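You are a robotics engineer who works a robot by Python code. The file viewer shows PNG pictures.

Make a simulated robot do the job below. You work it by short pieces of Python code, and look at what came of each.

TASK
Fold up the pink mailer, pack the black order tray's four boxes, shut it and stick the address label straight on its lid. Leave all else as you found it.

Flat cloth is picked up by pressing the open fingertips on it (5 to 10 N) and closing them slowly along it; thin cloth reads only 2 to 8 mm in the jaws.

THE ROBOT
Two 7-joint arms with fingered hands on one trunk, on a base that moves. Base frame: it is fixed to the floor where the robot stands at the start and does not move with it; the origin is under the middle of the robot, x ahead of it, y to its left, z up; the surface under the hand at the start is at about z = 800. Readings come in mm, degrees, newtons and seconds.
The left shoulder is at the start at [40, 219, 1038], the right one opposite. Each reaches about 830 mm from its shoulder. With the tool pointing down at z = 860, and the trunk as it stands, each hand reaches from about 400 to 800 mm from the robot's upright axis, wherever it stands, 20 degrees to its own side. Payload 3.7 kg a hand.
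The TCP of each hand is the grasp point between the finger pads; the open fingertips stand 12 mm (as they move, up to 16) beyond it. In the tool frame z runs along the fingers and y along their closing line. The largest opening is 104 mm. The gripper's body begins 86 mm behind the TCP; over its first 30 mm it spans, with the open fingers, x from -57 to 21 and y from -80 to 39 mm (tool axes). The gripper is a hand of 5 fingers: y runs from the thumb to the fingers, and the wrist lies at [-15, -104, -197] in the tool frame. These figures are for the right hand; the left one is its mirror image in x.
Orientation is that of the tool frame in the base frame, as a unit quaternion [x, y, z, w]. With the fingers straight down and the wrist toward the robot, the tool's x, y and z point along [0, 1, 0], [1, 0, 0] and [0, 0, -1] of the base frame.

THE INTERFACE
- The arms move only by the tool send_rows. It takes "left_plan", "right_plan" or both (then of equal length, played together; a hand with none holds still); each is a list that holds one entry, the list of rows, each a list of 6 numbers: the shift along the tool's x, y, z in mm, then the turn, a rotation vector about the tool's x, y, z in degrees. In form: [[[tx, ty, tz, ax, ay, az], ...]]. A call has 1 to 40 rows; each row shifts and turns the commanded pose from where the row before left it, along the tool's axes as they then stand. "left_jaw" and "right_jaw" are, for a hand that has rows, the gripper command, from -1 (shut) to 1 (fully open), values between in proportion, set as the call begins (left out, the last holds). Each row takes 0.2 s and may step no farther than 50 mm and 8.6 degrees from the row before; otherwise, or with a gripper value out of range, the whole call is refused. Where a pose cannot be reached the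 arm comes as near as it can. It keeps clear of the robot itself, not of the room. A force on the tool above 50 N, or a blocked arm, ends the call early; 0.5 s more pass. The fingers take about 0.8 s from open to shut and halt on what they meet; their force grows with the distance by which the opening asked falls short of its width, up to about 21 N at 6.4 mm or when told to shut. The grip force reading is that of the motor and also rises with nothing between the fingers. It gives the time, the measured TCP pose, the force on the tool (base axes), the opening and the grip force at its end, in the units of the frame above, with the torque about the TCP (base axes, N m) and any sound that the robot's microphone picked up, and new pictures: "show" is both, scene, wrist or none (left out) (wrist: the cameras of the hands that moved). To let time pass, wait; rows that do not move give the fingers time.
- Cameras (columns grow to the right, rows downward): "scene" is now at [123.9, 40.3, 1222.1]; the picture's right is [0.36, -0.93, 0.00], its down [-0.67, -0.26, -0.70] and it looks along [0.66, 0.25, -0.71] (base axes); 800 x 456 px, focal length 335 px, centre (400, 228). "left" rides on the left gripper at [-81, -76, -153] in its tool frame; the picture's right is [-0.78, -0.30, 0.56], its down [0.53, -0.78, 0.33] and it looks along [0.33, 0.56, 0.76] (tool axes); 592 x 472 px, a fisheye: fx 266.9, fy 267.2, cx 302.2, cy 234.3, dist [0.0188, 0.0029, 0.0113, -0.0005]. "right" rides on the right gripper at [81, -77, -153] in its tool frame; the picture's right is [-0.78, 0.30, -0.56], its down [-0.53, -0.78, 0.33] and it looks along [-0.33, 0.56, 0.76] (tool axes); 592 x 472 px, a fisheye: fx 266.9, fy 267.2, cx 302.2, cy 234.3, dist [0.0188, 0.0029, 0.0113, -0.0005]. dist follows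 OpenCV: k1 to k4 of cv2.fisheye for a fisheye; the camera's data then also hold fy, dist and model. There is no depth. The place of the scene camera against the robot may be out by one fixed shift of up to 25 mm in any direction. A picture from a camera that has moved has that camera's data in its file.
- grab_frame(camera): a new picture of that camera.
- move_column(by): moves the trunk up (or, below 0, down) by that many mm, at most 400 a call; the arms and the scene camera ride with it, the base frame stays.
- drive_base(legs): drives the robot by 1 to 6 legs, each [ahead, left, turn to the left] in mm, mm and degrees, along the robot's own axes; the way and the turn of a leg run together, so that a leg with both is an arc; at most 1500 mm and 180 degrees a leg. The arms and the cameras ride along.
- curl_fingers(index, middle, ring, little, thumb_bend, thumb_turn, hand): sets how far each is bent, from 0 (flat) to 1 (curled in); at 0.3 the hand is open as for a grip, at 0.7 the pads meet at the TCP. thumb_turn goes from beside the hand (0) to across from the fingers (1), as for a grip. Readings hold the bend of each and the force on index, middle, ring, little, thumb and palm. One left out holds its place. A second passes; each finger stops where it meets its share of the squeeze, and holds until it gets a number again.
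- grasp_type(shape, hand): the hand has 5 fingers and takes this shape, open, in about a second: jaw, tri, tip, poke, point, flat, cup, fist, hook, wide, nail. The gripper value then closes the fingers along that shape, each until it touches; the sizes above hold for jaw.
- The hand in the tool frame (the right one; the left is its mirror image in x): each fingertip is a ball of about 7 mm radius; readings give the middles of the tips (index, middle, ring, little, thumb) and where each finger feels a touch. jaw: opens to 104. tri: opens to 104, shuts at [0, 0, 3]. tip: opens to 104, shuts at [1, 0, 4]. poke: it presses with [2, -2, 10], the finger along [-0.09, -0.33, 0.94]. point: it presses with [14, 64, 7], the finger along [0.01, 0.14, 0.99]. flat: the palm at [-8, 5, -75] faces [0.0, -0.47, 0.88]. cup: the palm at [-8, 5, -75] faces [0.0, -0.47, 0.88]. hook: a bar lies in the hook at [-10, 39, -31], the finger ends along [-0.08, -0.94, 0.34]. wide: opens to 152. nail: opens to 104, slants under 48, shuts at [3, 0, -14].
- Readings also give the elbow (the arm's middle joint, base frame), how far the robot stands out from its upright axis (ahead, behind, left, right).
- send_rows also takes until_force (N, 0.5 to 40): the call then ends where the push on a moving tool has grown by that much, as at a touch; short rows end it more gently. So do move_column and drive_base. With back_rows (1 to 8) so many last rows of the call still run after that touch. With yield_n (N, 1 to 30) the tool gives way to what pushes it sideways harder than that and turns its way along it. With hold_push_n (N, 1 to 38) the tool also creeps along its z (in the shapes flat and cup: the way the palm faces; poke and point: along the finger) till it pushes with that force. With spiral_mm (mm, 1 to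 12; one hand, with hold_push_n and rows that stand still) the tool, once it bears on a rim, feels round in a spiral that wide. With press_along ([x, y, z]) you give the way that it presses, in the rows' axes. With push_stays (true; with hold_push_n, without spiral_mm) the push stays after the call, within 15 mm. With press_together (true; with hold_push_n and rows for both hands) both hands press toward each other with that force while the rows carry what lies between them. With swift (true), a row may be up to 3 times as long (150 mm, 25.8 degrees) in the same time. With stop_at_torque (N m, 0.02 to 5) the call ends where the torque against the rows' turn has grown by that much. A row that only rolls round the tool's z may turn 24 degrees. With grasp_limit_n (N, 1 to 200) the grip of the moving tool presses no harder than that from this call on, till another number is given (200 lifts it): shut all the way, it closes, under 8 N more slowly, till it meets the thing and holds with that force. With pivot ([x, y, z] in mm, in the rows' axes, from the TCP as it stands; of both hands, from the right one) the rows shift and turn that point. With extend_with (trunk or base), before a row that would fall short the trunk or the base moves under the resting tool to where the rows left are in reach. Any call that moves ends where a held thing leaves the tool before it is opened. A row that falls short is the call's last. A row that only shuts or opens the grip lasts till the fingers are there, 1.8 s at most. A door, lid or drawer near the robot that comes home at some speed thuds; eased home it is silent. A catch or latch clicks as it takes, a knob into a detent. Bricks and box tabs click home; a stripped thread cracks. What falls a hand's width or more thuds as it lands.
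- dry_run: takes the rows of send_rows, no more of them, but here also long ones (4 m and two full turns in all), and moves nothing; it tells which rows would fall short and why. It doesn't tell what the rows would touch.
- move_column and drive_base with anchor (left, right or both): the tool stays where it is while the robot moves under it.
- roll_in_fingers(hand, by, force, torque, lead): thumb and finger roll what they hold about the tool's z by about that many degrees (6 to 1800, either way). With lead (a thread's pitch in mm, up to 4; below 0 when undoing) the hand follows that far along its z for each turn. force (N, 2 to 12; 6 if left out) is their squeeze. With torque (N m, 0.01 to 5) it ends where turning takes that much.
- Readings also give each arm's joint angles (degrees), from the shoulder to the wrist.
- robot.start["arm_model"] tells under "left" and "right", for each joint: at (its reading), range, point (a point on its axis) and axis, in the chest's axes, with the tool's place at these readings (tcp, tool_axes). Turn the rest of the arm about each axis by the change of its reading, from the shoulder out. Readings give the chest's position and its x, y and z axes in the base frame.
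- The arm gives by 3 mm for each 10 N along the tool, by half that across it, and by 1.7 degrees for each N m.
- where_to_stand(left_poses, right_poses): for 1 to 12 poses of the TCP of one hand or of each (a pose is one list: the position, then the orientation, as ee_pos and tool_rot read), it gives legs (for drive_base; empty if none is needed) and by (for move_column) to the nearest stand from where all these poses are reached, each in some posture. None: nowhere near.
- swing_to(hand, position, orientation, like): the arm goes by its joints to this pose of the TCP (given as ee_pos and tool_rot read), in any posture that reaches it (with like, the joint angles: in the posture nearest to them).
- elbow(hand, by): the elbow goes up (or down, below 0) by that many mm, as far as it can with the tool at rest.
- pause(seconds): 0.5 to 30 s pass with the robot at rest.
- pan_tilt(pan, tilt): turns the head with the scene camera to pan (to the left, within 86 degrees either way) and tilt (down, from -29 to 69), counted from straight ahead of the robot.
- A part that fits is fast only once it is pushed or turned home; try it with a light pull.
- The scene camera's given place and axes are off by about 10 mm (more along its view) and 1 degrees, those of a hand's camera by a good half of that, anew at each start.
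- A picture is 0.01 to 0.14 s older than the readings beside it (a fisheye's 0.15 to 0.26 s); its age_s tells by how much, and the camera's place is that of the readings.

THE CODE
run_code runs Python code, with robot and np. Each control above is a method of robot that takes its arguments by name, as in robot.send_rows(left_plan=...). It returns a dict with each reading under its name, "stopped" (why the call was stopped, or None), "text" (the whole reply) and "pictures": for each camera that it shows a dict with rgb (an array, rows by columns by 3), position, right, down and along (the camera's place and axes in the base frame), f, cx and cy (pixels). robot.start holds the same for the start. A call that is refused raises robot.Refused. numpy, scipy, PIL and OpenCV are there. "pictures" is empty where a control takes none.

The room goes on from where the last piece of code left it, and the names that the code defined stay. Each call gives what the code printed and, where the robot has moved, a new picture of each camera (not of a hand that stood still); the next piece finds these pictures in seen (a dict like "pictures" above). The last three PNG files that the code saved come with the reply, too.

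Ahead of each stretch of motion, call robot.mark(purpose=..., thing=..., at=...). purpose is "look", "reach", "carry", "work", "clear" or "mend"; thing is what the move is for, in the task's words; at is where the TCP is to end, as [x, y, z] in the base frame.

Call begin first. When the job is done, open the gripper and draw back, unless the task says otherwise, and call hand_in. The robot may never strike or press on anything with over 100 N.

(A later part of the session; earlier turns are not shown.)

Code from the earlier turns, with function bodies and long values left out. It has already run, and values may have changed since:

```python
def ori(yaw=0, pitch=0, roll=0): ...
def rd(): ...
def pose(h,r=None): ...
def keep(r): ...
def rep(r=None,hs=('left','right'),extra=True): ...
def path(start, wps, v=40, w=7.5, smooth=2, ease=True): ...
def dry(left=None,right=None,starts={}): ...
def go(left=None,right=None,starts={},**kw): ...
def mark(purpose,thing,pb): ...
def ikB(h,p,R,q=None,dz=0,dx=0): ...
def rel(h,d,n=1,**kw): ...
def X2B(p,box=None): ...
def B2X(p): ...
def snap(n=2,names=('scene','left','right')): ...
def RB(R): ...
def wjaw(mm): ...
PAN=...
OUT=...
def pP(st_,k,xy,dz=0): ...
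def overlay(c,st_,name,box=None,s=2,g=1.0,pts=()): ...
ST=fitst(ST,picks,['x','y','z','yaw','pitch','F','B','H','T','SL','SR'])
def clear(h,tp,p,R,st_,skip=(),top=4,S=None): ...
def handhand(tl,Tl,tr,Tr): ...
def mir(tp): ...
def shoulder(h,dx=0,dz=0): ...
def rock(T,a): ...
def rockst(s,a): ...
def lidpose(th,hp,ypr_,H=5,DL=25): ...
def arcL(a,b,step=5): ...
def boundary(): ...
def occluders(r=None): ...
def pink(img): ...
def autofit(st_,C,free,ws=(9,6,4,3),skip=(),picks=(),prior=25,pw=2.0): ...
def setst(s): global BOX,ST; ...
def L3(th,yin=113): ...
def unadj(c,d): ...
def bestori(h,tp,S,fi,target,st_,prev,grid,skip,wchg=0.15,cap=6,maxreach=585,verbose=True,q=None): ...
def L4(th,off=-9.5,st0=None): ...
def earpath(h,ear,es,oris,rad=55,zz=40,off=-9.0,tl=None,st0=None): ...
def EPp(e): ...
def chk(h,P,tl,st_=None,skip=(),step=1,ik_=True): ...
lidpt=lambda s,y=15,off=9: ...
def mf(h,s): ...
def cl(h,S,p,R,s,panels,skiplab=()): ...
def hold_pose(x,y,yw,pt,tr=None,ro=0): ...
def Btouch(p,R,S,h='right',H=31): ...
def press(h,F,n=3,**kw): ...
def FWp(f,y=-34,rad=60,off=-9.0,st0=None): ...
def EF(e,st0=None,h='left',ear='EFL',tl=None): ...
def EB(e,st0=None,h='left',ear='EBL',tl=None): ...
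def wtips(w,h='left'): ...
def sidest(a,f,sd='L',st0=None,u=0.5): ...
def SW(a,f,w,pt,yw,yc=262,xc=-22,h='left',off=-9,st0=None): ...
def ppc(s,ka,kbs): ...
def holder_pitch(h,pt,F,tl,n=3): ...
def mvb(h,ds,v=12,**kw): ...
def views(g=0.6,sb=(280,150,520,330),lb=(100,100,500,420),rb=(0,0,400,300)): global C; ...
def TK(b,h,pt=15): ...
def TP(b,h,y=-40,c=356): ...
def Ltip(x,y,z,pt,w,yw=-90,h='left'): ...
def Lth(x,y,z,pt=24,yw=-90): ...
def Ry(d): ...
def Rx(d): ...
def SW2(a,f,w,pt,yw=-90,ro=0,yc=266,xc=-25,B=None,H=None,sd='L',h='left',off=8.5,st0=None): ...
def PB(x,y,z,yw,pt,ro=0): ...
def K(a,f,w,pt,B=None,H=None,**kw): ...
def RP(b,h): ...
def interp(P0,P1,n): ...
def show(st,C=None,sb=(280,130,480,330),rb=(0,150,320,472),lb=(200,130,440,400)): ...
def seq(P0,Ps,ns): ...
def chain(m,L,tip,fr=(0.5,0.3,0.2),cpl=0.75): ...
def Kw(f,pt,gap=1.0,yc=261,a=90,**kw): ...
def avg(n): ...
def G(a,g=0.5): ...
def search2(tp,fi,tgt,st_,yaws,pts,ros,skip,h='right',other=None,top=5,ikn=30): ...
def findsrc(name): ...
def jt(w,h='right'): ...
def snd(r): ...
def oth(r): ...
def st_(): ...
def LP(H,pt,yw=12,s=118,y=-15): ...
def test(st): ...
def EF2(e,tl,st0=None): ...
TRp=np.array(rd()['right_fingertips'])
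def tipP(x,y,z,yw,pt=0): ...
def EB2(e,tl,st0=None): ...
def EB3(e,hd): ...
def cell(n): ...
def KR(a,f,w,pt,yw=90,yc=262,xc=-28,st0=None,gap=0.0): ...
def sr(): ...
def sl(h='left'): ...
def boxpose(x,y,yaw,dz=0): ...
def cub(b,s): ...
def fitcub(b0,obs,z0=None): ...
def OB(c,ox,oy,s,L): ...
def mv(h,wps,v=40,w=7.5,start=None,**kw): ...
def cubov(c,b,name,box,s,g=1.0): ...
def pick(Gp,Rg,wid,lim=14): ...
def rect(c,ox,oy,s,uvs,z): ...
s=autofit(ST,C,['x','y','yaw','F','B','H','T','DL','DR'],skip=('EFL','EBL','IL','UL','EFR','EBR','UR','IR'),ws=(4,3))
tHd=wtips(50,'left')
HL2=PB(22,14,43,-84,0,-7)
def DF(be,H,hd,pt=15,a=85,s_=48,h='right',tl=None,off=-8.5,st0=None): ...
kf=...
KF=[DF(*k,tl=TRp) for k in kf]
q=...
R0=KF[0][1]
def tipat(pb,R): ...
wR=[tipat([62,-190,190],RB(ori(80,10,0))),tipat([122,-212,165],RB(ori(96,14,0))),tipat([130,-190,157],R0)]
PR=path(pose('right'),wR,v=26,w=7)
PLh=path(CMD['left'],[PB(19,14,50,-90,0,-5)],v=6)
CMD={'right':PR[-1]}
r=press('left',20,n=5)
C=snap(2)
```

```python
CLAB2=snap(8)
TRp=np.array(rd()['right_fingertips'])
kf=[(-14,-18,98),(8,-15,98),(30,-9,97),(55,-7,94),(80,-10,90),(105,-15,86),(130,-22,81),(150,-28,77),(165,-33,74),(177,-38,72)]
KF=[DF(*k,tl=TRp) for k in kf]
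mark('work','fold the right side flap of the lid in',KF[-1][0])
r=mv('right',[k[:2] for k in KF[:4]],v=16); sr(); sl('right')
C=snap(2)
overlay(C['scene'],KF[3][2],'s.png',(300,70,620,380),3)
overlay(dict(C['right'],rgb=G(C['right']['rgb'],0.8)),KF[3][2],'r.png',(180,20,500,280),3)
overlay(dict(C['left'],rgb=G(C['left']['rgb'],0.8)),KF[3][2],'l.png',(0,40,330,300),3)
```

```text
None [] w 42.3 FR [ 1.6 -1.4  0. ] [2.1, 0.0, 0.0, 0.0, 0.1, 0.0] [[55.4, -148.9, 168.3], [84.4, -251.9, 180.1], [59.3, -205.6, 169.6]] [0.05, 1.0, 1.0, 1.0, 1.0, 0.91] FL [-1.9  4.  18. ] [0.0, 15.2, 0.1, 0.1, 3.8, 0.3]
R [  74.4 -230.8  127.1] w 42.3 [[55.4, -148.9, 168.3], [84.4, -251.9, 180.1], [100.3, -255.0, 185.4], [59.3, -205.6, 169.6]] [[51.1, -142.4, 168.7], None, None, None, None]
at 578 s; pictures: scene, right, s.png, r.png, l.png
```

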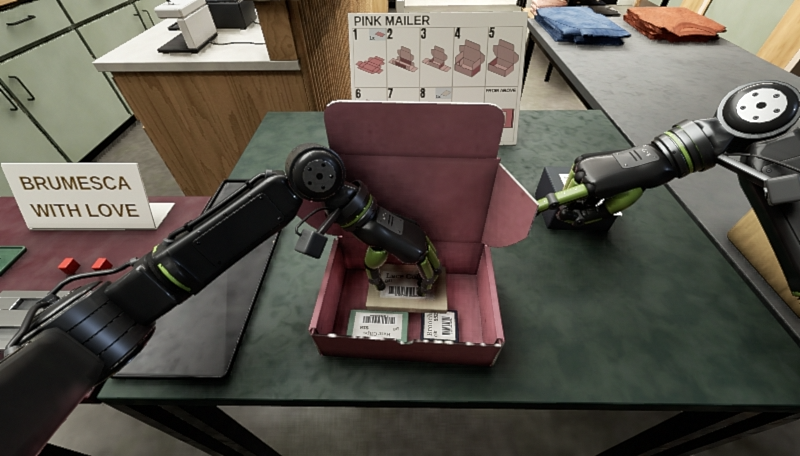

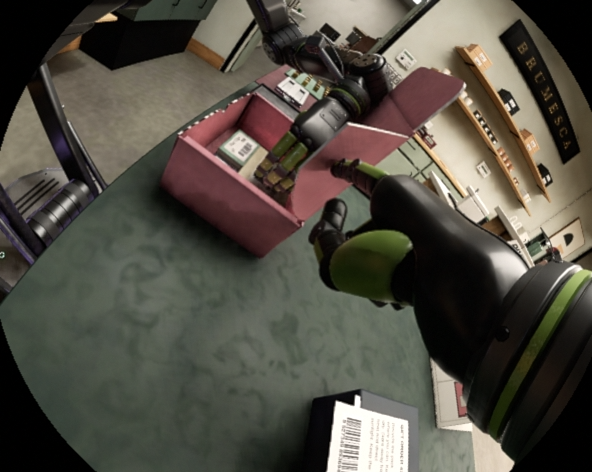

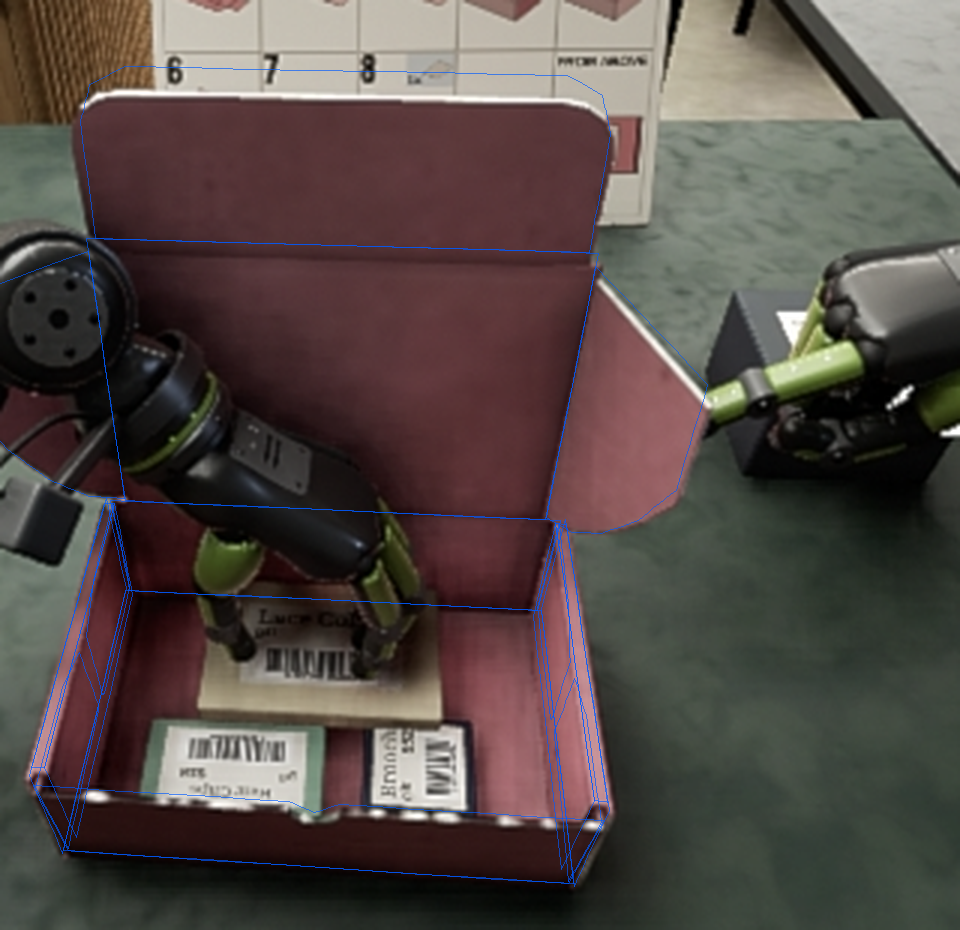

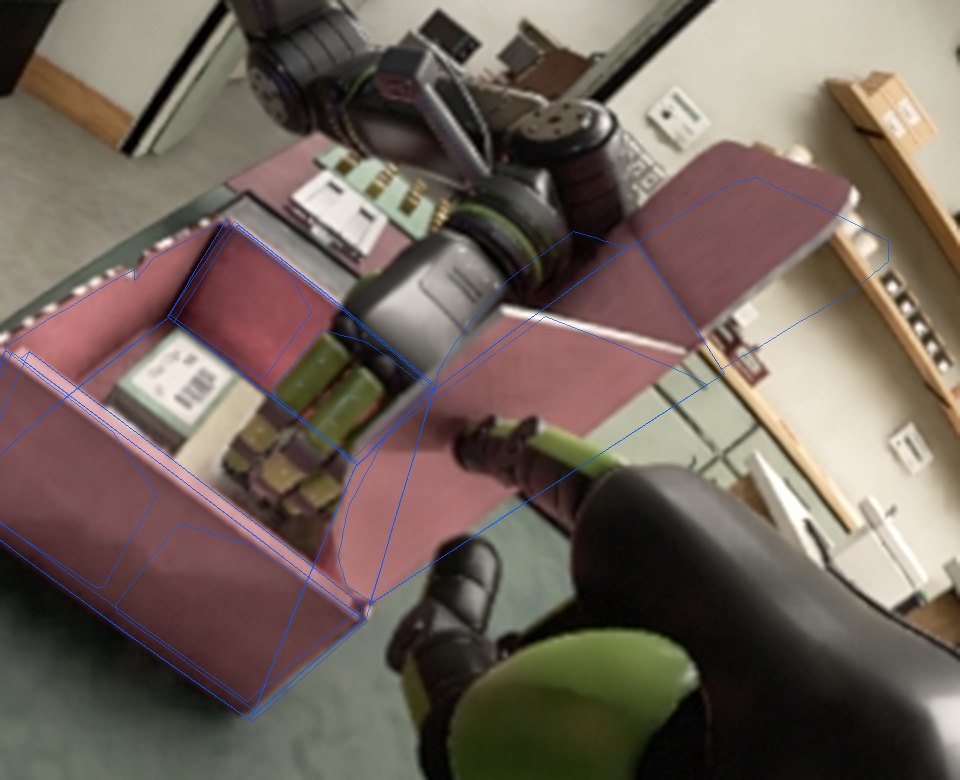

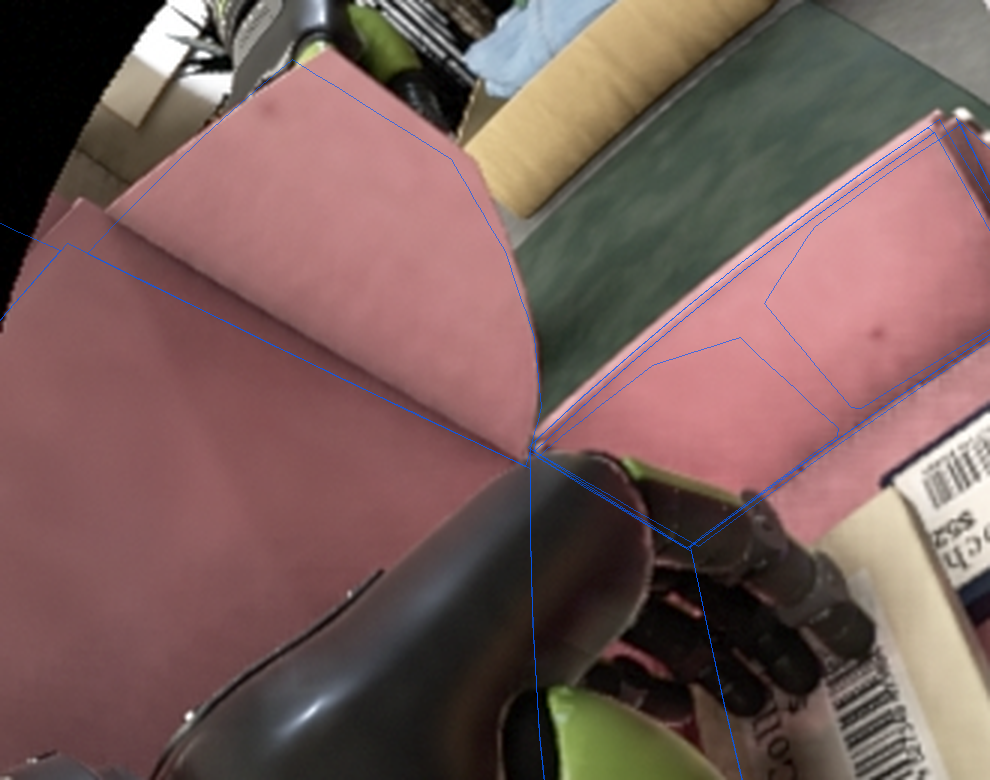

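```python
kf2=[(80,-4,90),(105,-10,86),(130,-19,81),(150,-27,77)]
K2=[DF(*k,tl=TRp) for k in kf2]
r=mv('right',[k[:2] for k in K2],v=16); sr(); sl('right')
C=snap(2)
overlay(C['scene'],K2[-1][2],'s.png',(300,70,620,380),3)
overlay(dict(C['right'],rgb=G(C['right']['rgb'],0.8)),K2[-1][2],'r.png',(180,20,500,280),3)
overlay(dict(C['left'],rgb=G(C['left']['rgb'],0.8)),K2[-1][2],'l.png',(0,40,330,300),3)
```

```text
None [] w 42.4 FR [-0.4 -0.3  2.3] [1.5, 0.1, 0.0, 0.0, 0.0, 0.0] [[86.4, -76.2, 170.1], [86.3, -183.4, 180.1], [75.3, -131.8, 169.6]] [0.04, 1.0, 1.0, 1.0, 1.0, 0.91] FL [-0.4  0.9 19.4] [0.0, 12.2, 0.0, 0.0, 7.0, 0.0]
R [  82.8 -160.2  127.1] w 42.4 [[86.4, -76.2, 170.1], [86.3, -183.4, 180.1], [100.8, -190.9, 185.4], [75.3, -131.8, 169.6]] [[91.1, -68.1, 170.6], None, None, None, None]
at 581 s; pictures: scene, right, s.png, r.png, l.png
```

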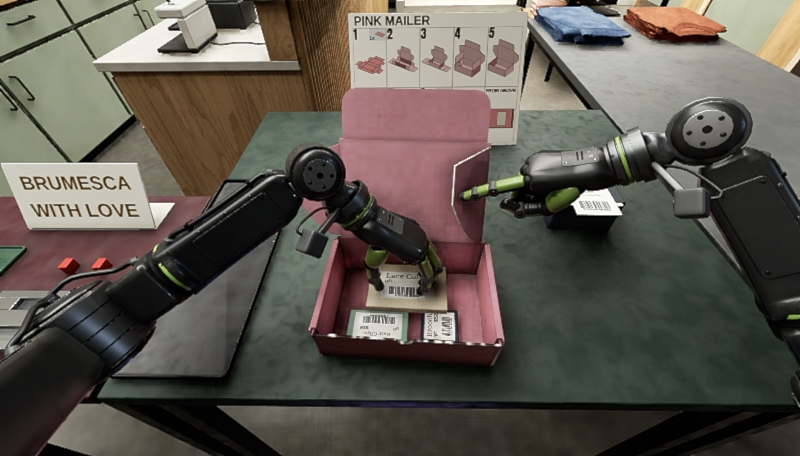

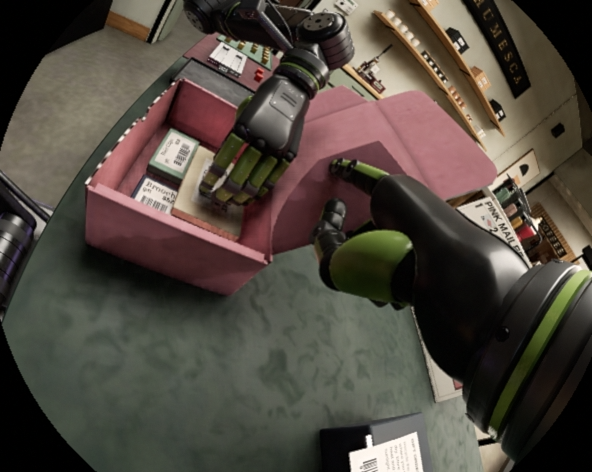

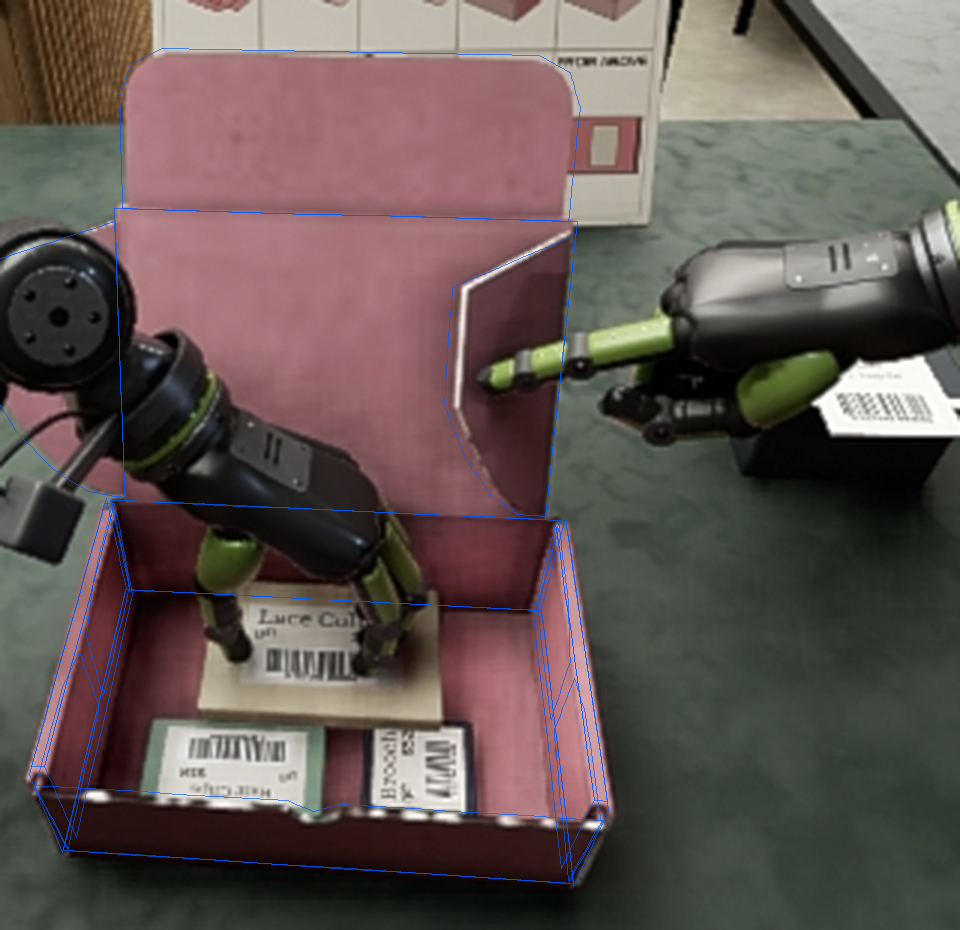

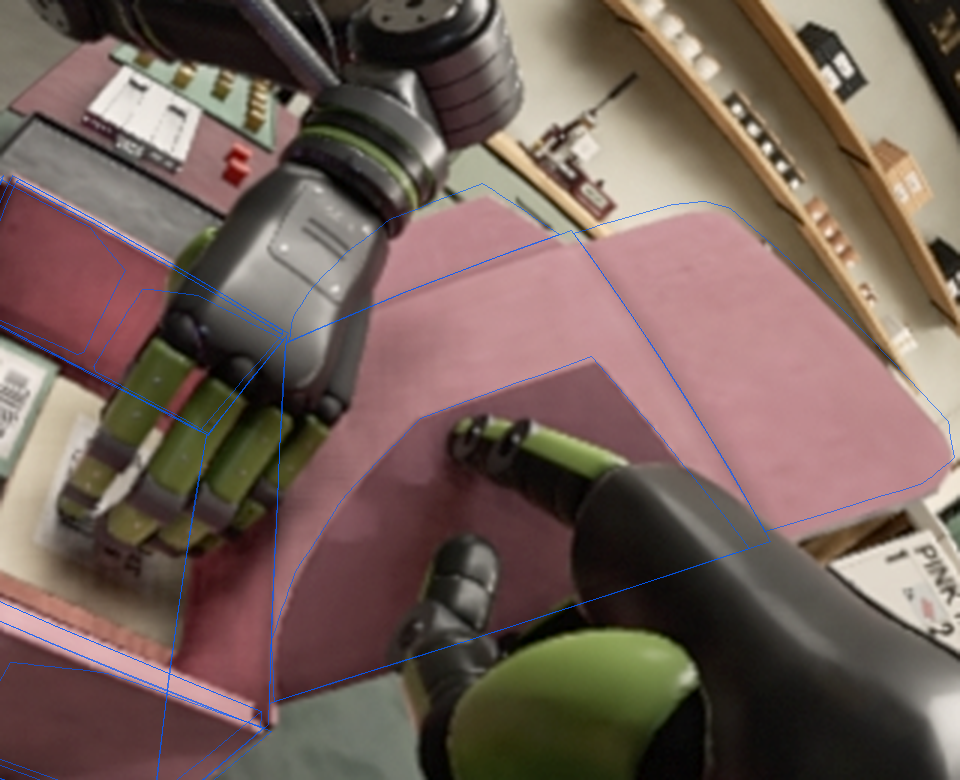

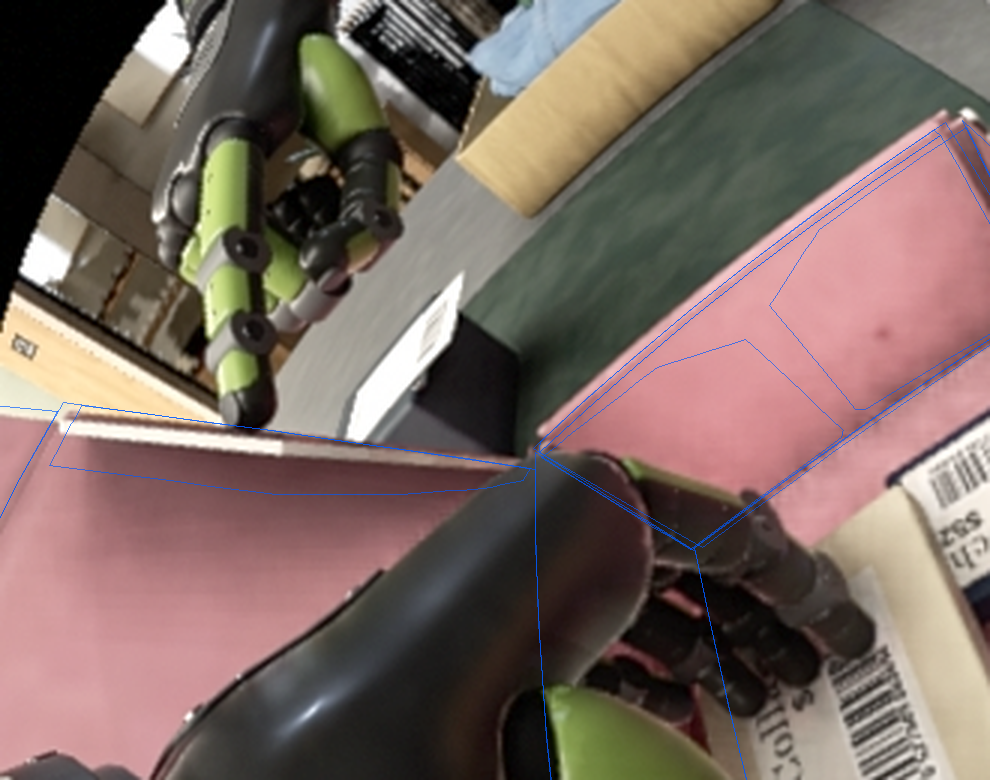

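```python
K3=[DF(163,-35,74,a=81,s_=52,tl=TRp),DF(182,-44,72,a=78,s_=54,tl=TRp)]
print([clear('right',TRp,*k[:2],dict(k[2],DR=min(k[2]['DR'],176)),[('DR',['i3']),('H',['i3'])],2) for k in K3])
r=mv('right',[k[:2] for k in K3],v=12); sr(); sl('right')
C=snap(2)
sx=dict(K3[-1][2],DR=172)
overlay(C['scene'],sx,'s.png',(300,70,620,380),3)
overlay(dict(C['right'],rgb=G(C['right']['rgb'],0.8)),sx,'r.png',(180,20,500,280),3)
overlay(dict(C['left'],rgb=G(C['left']['rgb'],0.8)),sx,'l.png',(0,100,250,300),4)
```

```text
[[(11.2, 'DR', 'i2'), (21.9, 'H', 'm1')], [(4.0, 'DR', 'i2'), (8.4, 'H', 'm1')]]
None [] w 40.7 FR [-2.5 -1.1  2.7] [3.2, 0.0, 0.0, 0.0, 0.0, 0.0] [[123.4, -59.3, 137.0], [113.6, -164.6, 150.6], [107.0, -112.3, 140.1]] [0.07, 1.0, 1.0, 1.0, 1.0, 0.91] FL [ 1.3 -1.5 20.5] [0.0, 7.6, 0.1, 0.0, 12.7, 0.0]
R [ 112.2 -141.1   97.6] w 40.7 [[123.4, -59.3, 137.0], [113.6, -164.6, 150.6], [127.3, -173.3, 155.9], [107.0, -112.3, 140.1]] [[127.5, -58.3, 132.4], None, None, None, None]
at 582 s; pictures: scene, right, s.png, r.png, l.png
```

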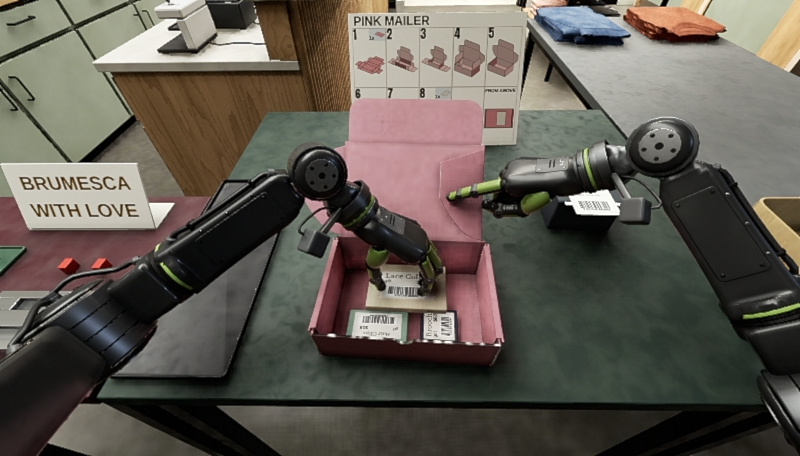

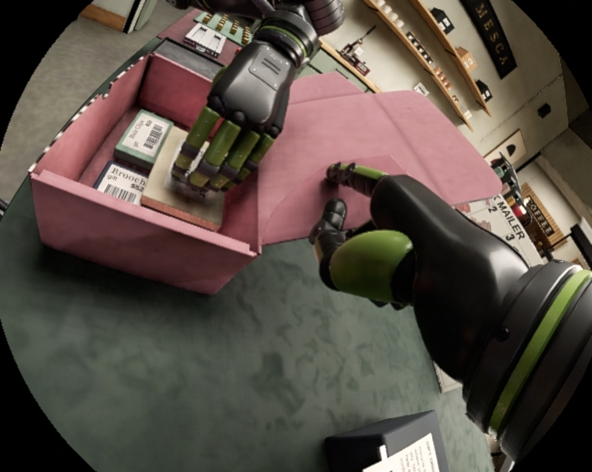

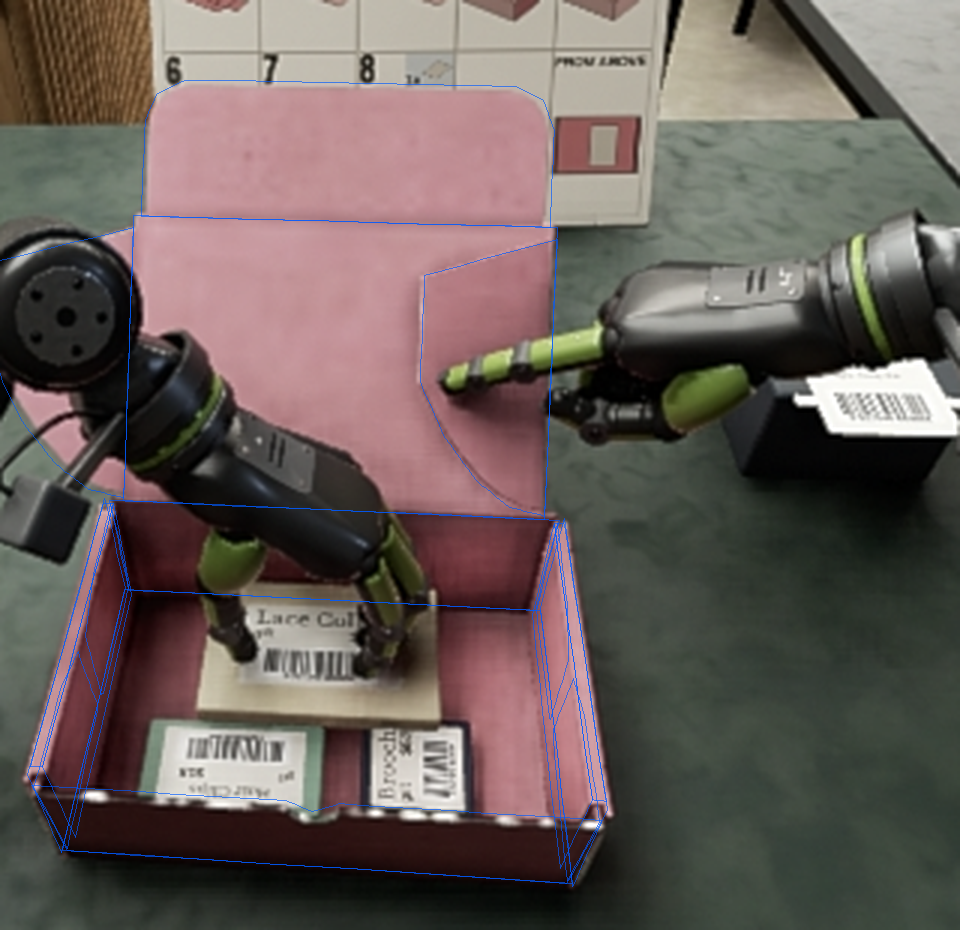

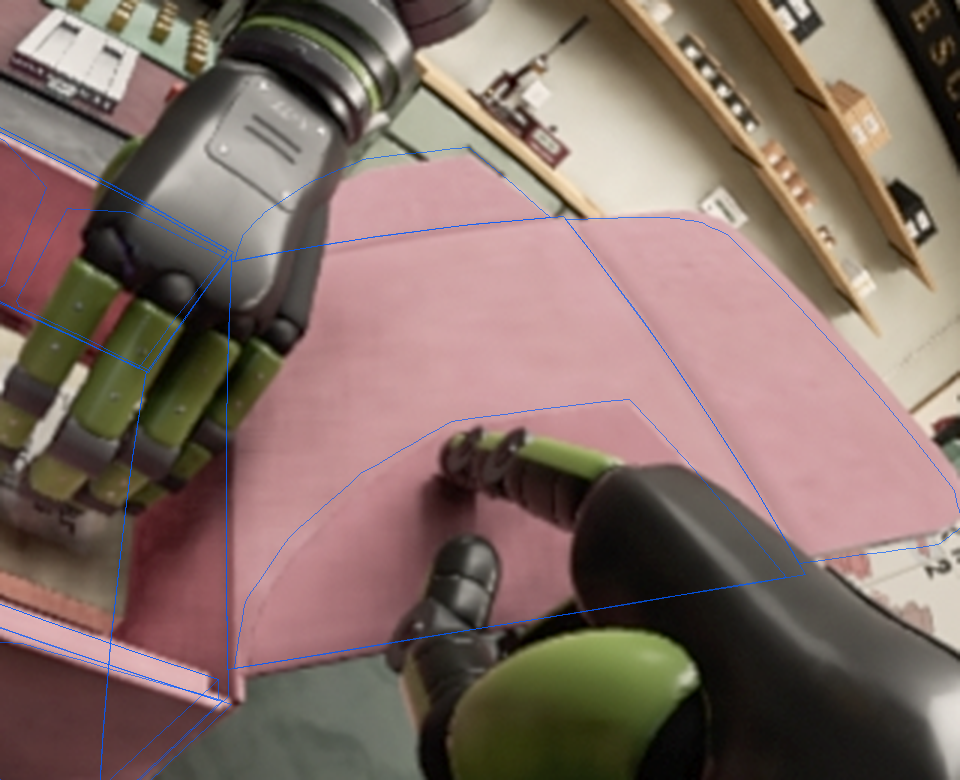

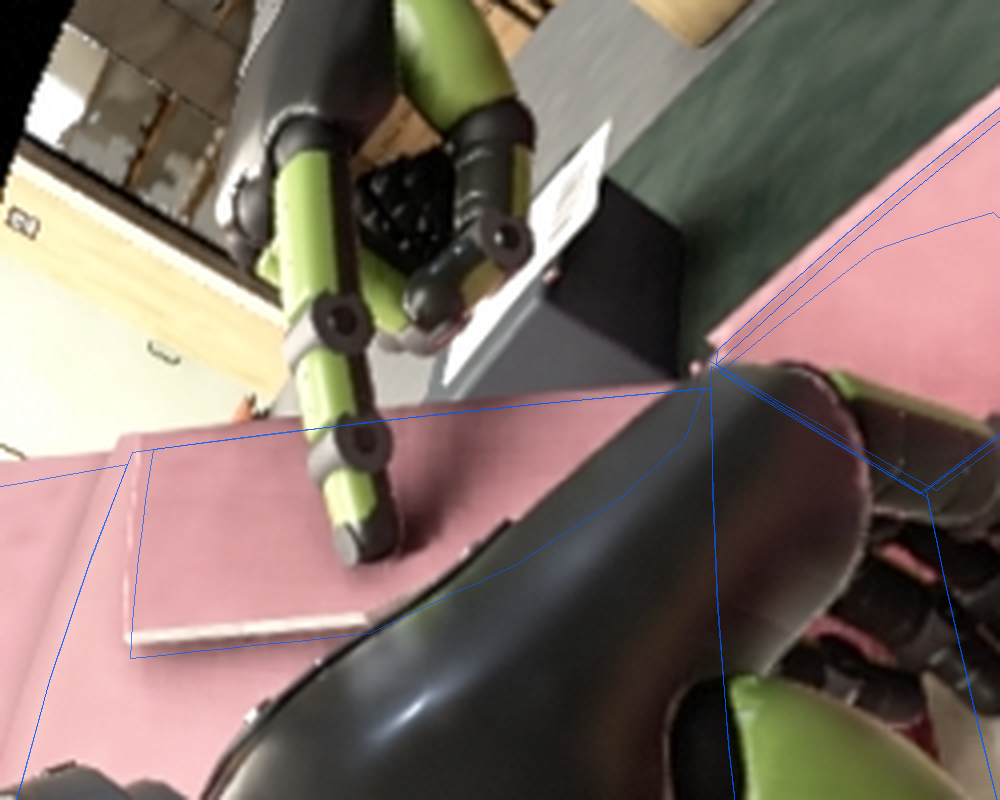

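```python
wR=[tipat([92,-76,162],RB(ori(75,15,0))),tipat([62,-118,174],RB(ori(78,13,0))),tipat([15,-160,182],RB(ori(80,8,0)))]
mark('clear','right side flap of the lid',wR[-1][0])
r=mv('right',wR,v=22); sr()
C=snap(4)
s=autofit(dict(ST,H=-24,DR=85),C,['x','y','yaw','B','H','T','DL','DR'],skip=('EFL','EBL','IL','UL','EFR','EBR','UR','IR'),ws=(8,5,3))
overlay(C['scene'],s,'s.png',(300,70,620,380),3)
overlay(dict(C['right'],rgb=G(C['right']['rgb'],0.8)),s,'r.png',(150,20,500,330),3)
overlay(dict(C['left'],rgb=G(C['left']['rgb'],0.8)),s,'l.png',(0,40,330,300),3)
```

```text
None [] w 40.3 FR [0.7 0.1 0.4] [0.1, 0.0, 0.0, 0.0, 0.0, 0.0] [[11.6, -164.7, 174.3], [15.7, -266.4, 202.7], [2.0, -217.1, 186.3]] [0.08, 1.0, 1.0, 1.0, 1.0, 0.91] FL [ 1.1 -2.1 20.3] [0.1, 8.5, 0.1, 0.0, 11.5, 0.0]
{'x': (-63.0, 0.2), 'y': (55.0, 0.6), 'yaw': (-3.2, 0.1), 'B': (89.7, 0.7), 'H': (-24.1, 1.3), 'T': (-0.1, 2.0), 'DL': (9.5, 3.3), 'DR': (91.0, 1.2)} [49, 39, 42] med 0.42
at 585 s; pictures: scene, right, s.png, r.png, l.png
```

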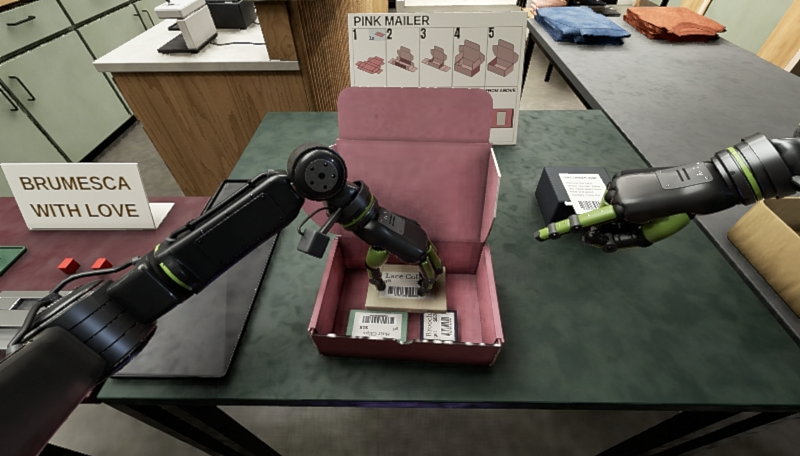

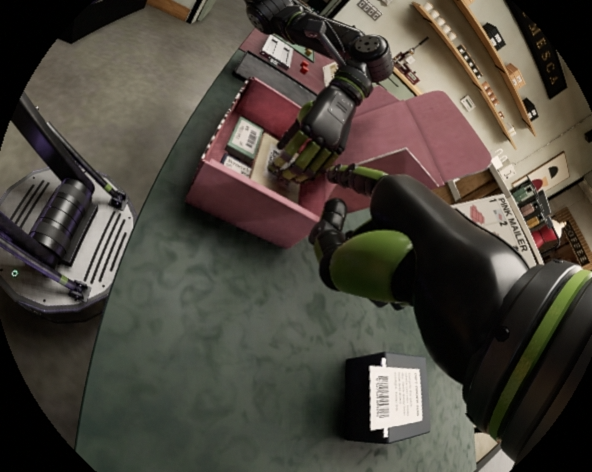

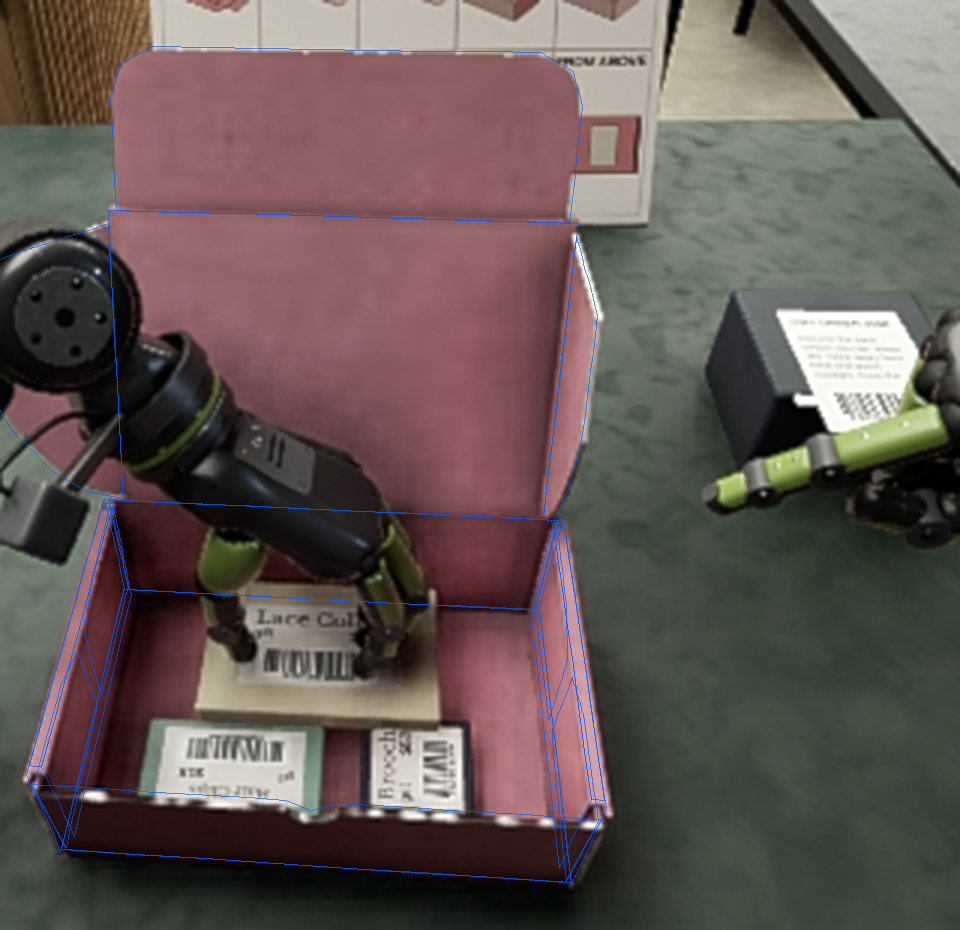

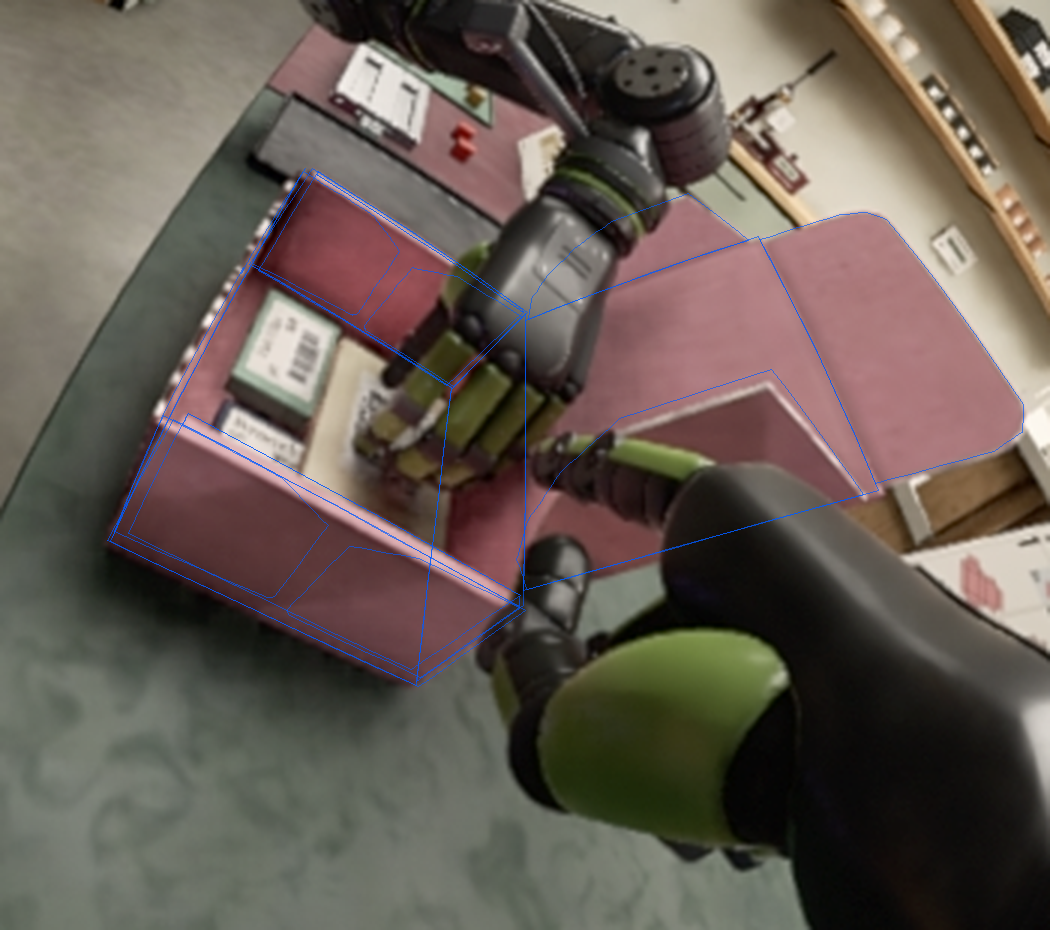

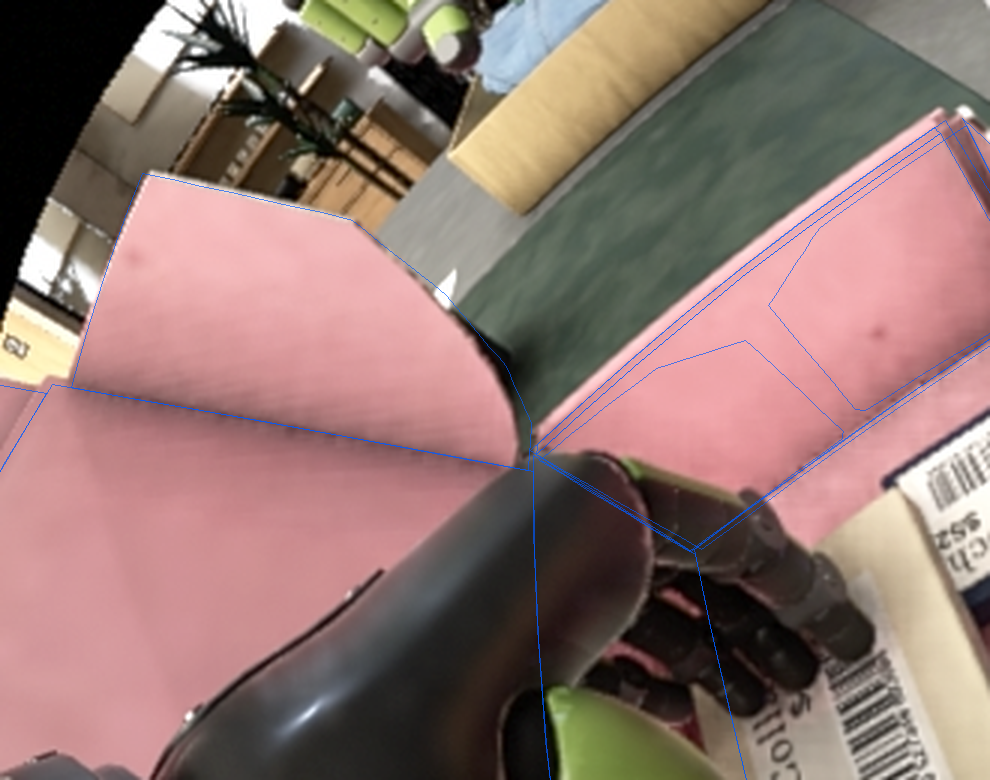

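```python
setst(dict(s,DL=10,T=-1))
tHr=wtips(50,'right'); TLi=TRp*[-1,1,1]
kfl=[(0,-24,98),(14,-16,98),(30,-5,97),(55,0,94),(80,-2,90),(105,-10,86),(130,-20,81),(150,-28,77),(163,-36,74),(182,-45,72)]
KL=[DF(*k,h='left',tl=TLi,a=85 if k[0]<160 else 80,s_=48 if k[0]<160 else 53) for k in kfl]
res=[]
for yw in (15,30,45,60):
  for pt in (0,-6,-12):
    for ro in (0,):
      for x in (38,44,50,55):
        for y in (-20,0):
          R=RB(ori(yw,pt,0)); p=X2B([x,y,37])-R@tHr[1]
          c=clear('right',tHr,p,R,dict(ST,H=0),[],12); d={k:v for v,k,_ in c}
          hh=min(handhand(TLi,k[:2],tHr,(p,R))[0] for k in KL[3::2])
          res.append((abs(d.get('H',99)-1),d.get('H'),d.get('B'),d.get('DR'),hh,yw,pt,x,y))
res=[o for o in res if o[2]>3 and (o[3] is None or o[3]>8) and o[4]>15]; res.sort()
for o in res[:8]:
    R=RB(ori(o[5],o[6],0)); p=X2B([o[7],o[8],37])-R@tHr[1]; print(o,B2X(p).round(0),[(H,clear('right',tHr,p,R,dict(ST,H=H),[('B',['m1','r1','l1','i1','m2','r2'])],1)[0]) for H in (0,6,12)],ikB('right',p,R)[1][:17])
q=None
for k,(p,R,st) in zip(kfl,KL):
    q,tx=ikB('left',p,R,q); print(k,B2X(p+R@TLi[0]).round(0),clear('left',TLi,p,R,dict(st,DL=min(st['DL'],174)),[('DL',['i3']),('H',['i3'])],2),tx)
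```

```text
(2.1, 3.1, 3.1, 37.1, 81.4, 15, -6, 44, -20) [ 10. -18.  46.] [(0, (3.1, 'H', 'r1')), (6, (3.0, 'H', 'r1')), (12, (0.8, 'H', 'palm'))] e   0 a  0 mar  2
(2.1, 3.1, 3.1, 56.7, 67.3, 15, -6, 44, 0) [10.  2. 46.] [(0, (3.1, 'H', 'r1')), (6, (3.0, 'H', 'r1')), (12, (0.8, 'H', 'palm'))] e   0 a  0 mar  2
(2.3, 3.3, 5.2, 23.6, 78.3, 45, -6, 38, 0) [  8. -15.  46.] [(0, (3.3, 'H', 'palm')), (6, (-1.5, 'H', 'palm')), (12, (-6.4, 'H', 'palm'))] e   0 a  0 mar  2
(3.9000000000000004, 4.9, 4.7, 39.2, 78.5, 15, -12, 38, -20) [  5. -17.  49.] [(0, (4.9, 'H', 'r1')), (6, (2.9, 'H', 'palm')), (12, (-2.0, 'H', 'palm'))] e   0 a  0 mar  2
(3.9000000000000004, 4.9, 4.7, 59.0, 64.5, 15, -12, 38, 0) [ 5.  3. 49.] [(0, (4.9, 'H', 'r1')), (6, (2.9, 'H', 'palm')), (12, (-2.0, 'H', 'palm'))] e   0 a  0 mar  3
(4.0, 5.0, 5.2, 20.3, 92.2, 30, 0, 44, -20) [ 10. -27.  42.] [(0, (5.0, 'H', 'r1')), (6, (4.8, 'H', 'r1')), (12, (1.5, 'H', 'palm'))] e   0 a  0 mar  2
(4.0, 5.0, 5.2, 39.1, 78.5, 30, 0, 44, 0) [10. -7. 42.] [(0, (5.0, 'H', 'r1')), (6, (4.8, 'H', 'r1')), (12, (1.5, 'H', 'palm'))] e   0 a  0 mar  2
(5.9, 6.9, 6.9, 24.7, 87.6, 30, -6, 38, -20) [  5. -26.  46.] [(0, (6.9, 'H', 'r1')), (6, (4.5, 'H', 'palm')), (12, (-0.5, 'H', 'palm'))] e   0 a  0 mar  2
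(0, -24, 98) [123. 161. 155.] [(-3.3, 'DL', 'i2'), (53.5, 'H', 'i2')] e   0 a  0 mar  13 q[  75.   28.  -54.   34.  111. -102.  -93.] elb[-152.  418.  262.] wr[140. 436. 275.]
(14, -16, 98) [101. 162. 164.] [(1.8, 'DL', 'i2'), (54.1, 'H', 'i2')] e   0 a  0 mar  17 q[ 73.  35. -56.  48. 116. -98. -87.] elb[-173.  452.  254.] wr[118. 437. 283.]
(30, -5, 97) [ 72. 159. 167.] [(7.0, 'DL', 'i2'), (53.3, 'H', 'i2')] e   0 a  0 mar  21 q[ 68.  42. -54.  63. 118. -94. -80.] elb[-201.  485.  243.] wr[ 85. 437. 287.]
(55, 0, 94) [ 46. 147. 166.] [(11.3, 'DL', 'i2'), (50.5, 'H', 'i2')] e   0 a  0 mar  26 q[ 62.  48. -50.  77. 118. -89. -73.] elb[-230.  508.  229.] wr[ 47. 431. 286.]
(80, -2, 90) [ 38. 130. 168.] [(12.9, 'DL', 'i2'), (47.2, 'H', 'i2')] e   0 a  0 mar  31 q[ 57.  50. -46.  86. 115. -84. -65.] elb[-246.  517.  219.] wr[ 21. 417. 288.]
(105, -10, 86) [ 48. 109. 174.] [(13.3, 'DL', 'i2'), (43.9, 'H', 'i2')] e   0 a  0 mar  35 q[ 56.  49. -44.  89. 112. -80. -58.] elb[-244.  513.  213.] wr[ 14. 398. 293.]
(130, -20, 81) [ 70.  89. 176.] [(13.1, 'DL', 'i2'), (39.4, 'H', 'i2')] e   0 a  0 mar  39 q[ 56.  47. -44.  91. 107. -76. -52.] elb[-236.  503.  208.] wr[ 14. 377. 295.]
(150, -28, 77) [ 93.  76. 171.] [(12.1, 'DL', 'i2'), (30.6, 'H', 'i2')] e   0 a  0 mar  42 q[ 56.  44. -44.  90. 103. -73. -48.] elb[-228.  493.  203.] wr[ 20. 363. 291.]
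(163, -36, 74) [109.  65. 160.] [(11.3, 'DL', 'i2'), (21.3, 'H', 'm1')] e   0 a  0 mar  45 q[ 55.  42. -44.  89. 100. -70. -45.] elb[-224.  485.  196.] wr[ 22. 350. 279.]
(182, -45, 72) [133.  60. 142.] [(2.7, 'DL', 'i2'), (8.6, 'H', 'i2')] e   0 a  0 mar  46 q[ 55.  39. -45.  85.  97. -69. -46.] elb[-216.  471.  188.] wr[ 38. 342. 262.]
at 585 s; pictures: none, as the robot has not moved
```

```python
Rh=RB(ori(40,-4,0)); HR2=(X2B([40,0,37])-Rh@tHr[1],Rh); print(B2X(HR2[0]))
def tipatL(pb,R): return (X2B(pb)-R@TLi[0],R)
pL,RL=pose('left')
w1L=[(pL+[-2,0,50],RL),PB(0,50,135,-88,4,0),PB(5,170,150,-86,8,0)]
w1R=[PB(-25,-200,140,68,4),PB(-35,-130,140,55,0)]
P1L=path((pL,RL),w1L,v=36); P1R=path(CMD['right'],w1R,v=22)
for i in range(max(len(P1L),len(P1R))):
    a=P1L[min(i,len(P1L)-1)]; b=P1R[min(i,len(P1R)-1)]
    print(clear('left',tHd,*a,ST,[],1),clear('right',TRp if i<2 else tHr,*b,ST,[],1),handhand(tHd,a,TRp if i<2 else tHr,b))
w2L=[tipatL([55,195,180],RB(ori(-88,12,0))),tipatL([125,212,162],RB(ori(-95,14,0))),tipatL([133,190,153],KL[0][1])]
w2R=[PB(-8,-25,118,42,-3),(HR2[0]+[0,0,40],Rh),(HR2[0]+[0,0,8],Rh)]
P2L=path(P1L[-1],w2L,v=26); P2R=path(P1R[-1],w2R,v=28)
for i in range(max(len(P2L),len(P2R))):
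    a=P2L[min(i,len(P2L)-1)]; b=P2R[min(i,len(P2R)-1)]
    print(clear('left',TLi,*a,ST,[],1),clear('right',tHr,*b,ST,[],1),handhand(TLi,a,tHr,b))
dry(left=P1L+P2L,right=P1R+P2R)
```

```text
[  8.4 -12.2  44.4]
[(8.4, 'B', 'l2')] [(44.5, 'DR', 'i3')] (120.7, 'palm', 'i3')
[(19.7, 'H', 'l3')] [(37.6, 'DR', 'i3')] (97.1, 'm1', 'i3')
[(38.4, 'H', 'l3')] [(58.3, 'DR', 'm1')] (136.5, 'm1', 'm1')
[(45.3, 'UL', 't3')] [(49.2, 'DR', 'm1')] (143.7, 'm1', 'm1')
[(41.7, 'UL', 't3')] [(36.3, 'DR', 'r1')] (159.1, 'm1', 'm1')
[(52.9, 'UL', 't3')] [(25.4, 'DR', 'r1')] (175.9, 'm1', 'm1')
[(53.1, 'DL', 'l3')] [(20.5, 'DR', 'r1')] (193.1, 'm1', 'm1')
[(50.4, 'DL', 'l3')] [(18.8, 'DR', 'l2')] (201.5, 'm1', 'i1')
[(54.1, 'DL', 'l1')] [(11.8, 'DR', 'l2')] (155.5, 'i3', 'i1')
[(45.7, 'DL', 'l1')] [(15.1, 'DR', 'l2')] (153.8, 'i3', 'i1')
[(47.0, 'DL', 'l1')] [(30.8, 'DR', 'l1')] (152.4, 'i3', 'i1')
[(56.2, 'DL', 'palm')] [(43.2, 'DR', 'palm')] (151.3, 'i3', 'i1')
[(52.4, 'DL', 'i3')] [(39.5, 'H', 'r2')] (156.1, 'i3', 'i1')
[(41.2, 'DL', 'i3')] [(21.2, 'H', 'r2')] (165.7, 'i3', 'palm')
[(25.8, 'DL', 'i3')] [(10.0, 'H', 'l2')] (174.0, 'i3', 'palm')
[(17.1, 'DL', 'i3')] [(7.3, 'B', 'l2')] (185.7, 'i3', 'palm')
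[(22.2, 'DL', 'i3')] [(7.3, 'B', 'l2')] (195.6, 'i3', 'palm')
[(22.6, 'DL', 'i3')] [(7.3, 'B', 'l2')] (190.7, 'i3', 'palm')
[(23.0, 'DL', 'i3')] [(7.3, 'B', 'l2')] (184.1, 'i3', 'palm')
dry: every row is in reach
left fingertips at the last pose, as now bent (base frame): [[625.0, 552.0, 900.0], [640.0, 545.0, 902.0], [656.0, 542.0, 904.0], [671.0, 537.0, 916.0], [650.0, 608.0, 885.0]]
right fingertips at the last pose, as now bent (base frame): [[515.0, 380.0, 860.0], [446.0, 317.0, 909.0], [451.0, 303.0, 915.0], [457.0, 292.0, 919.0], [471.0, 357.0, 883.0]]
at 585 s; pictures: scene
```

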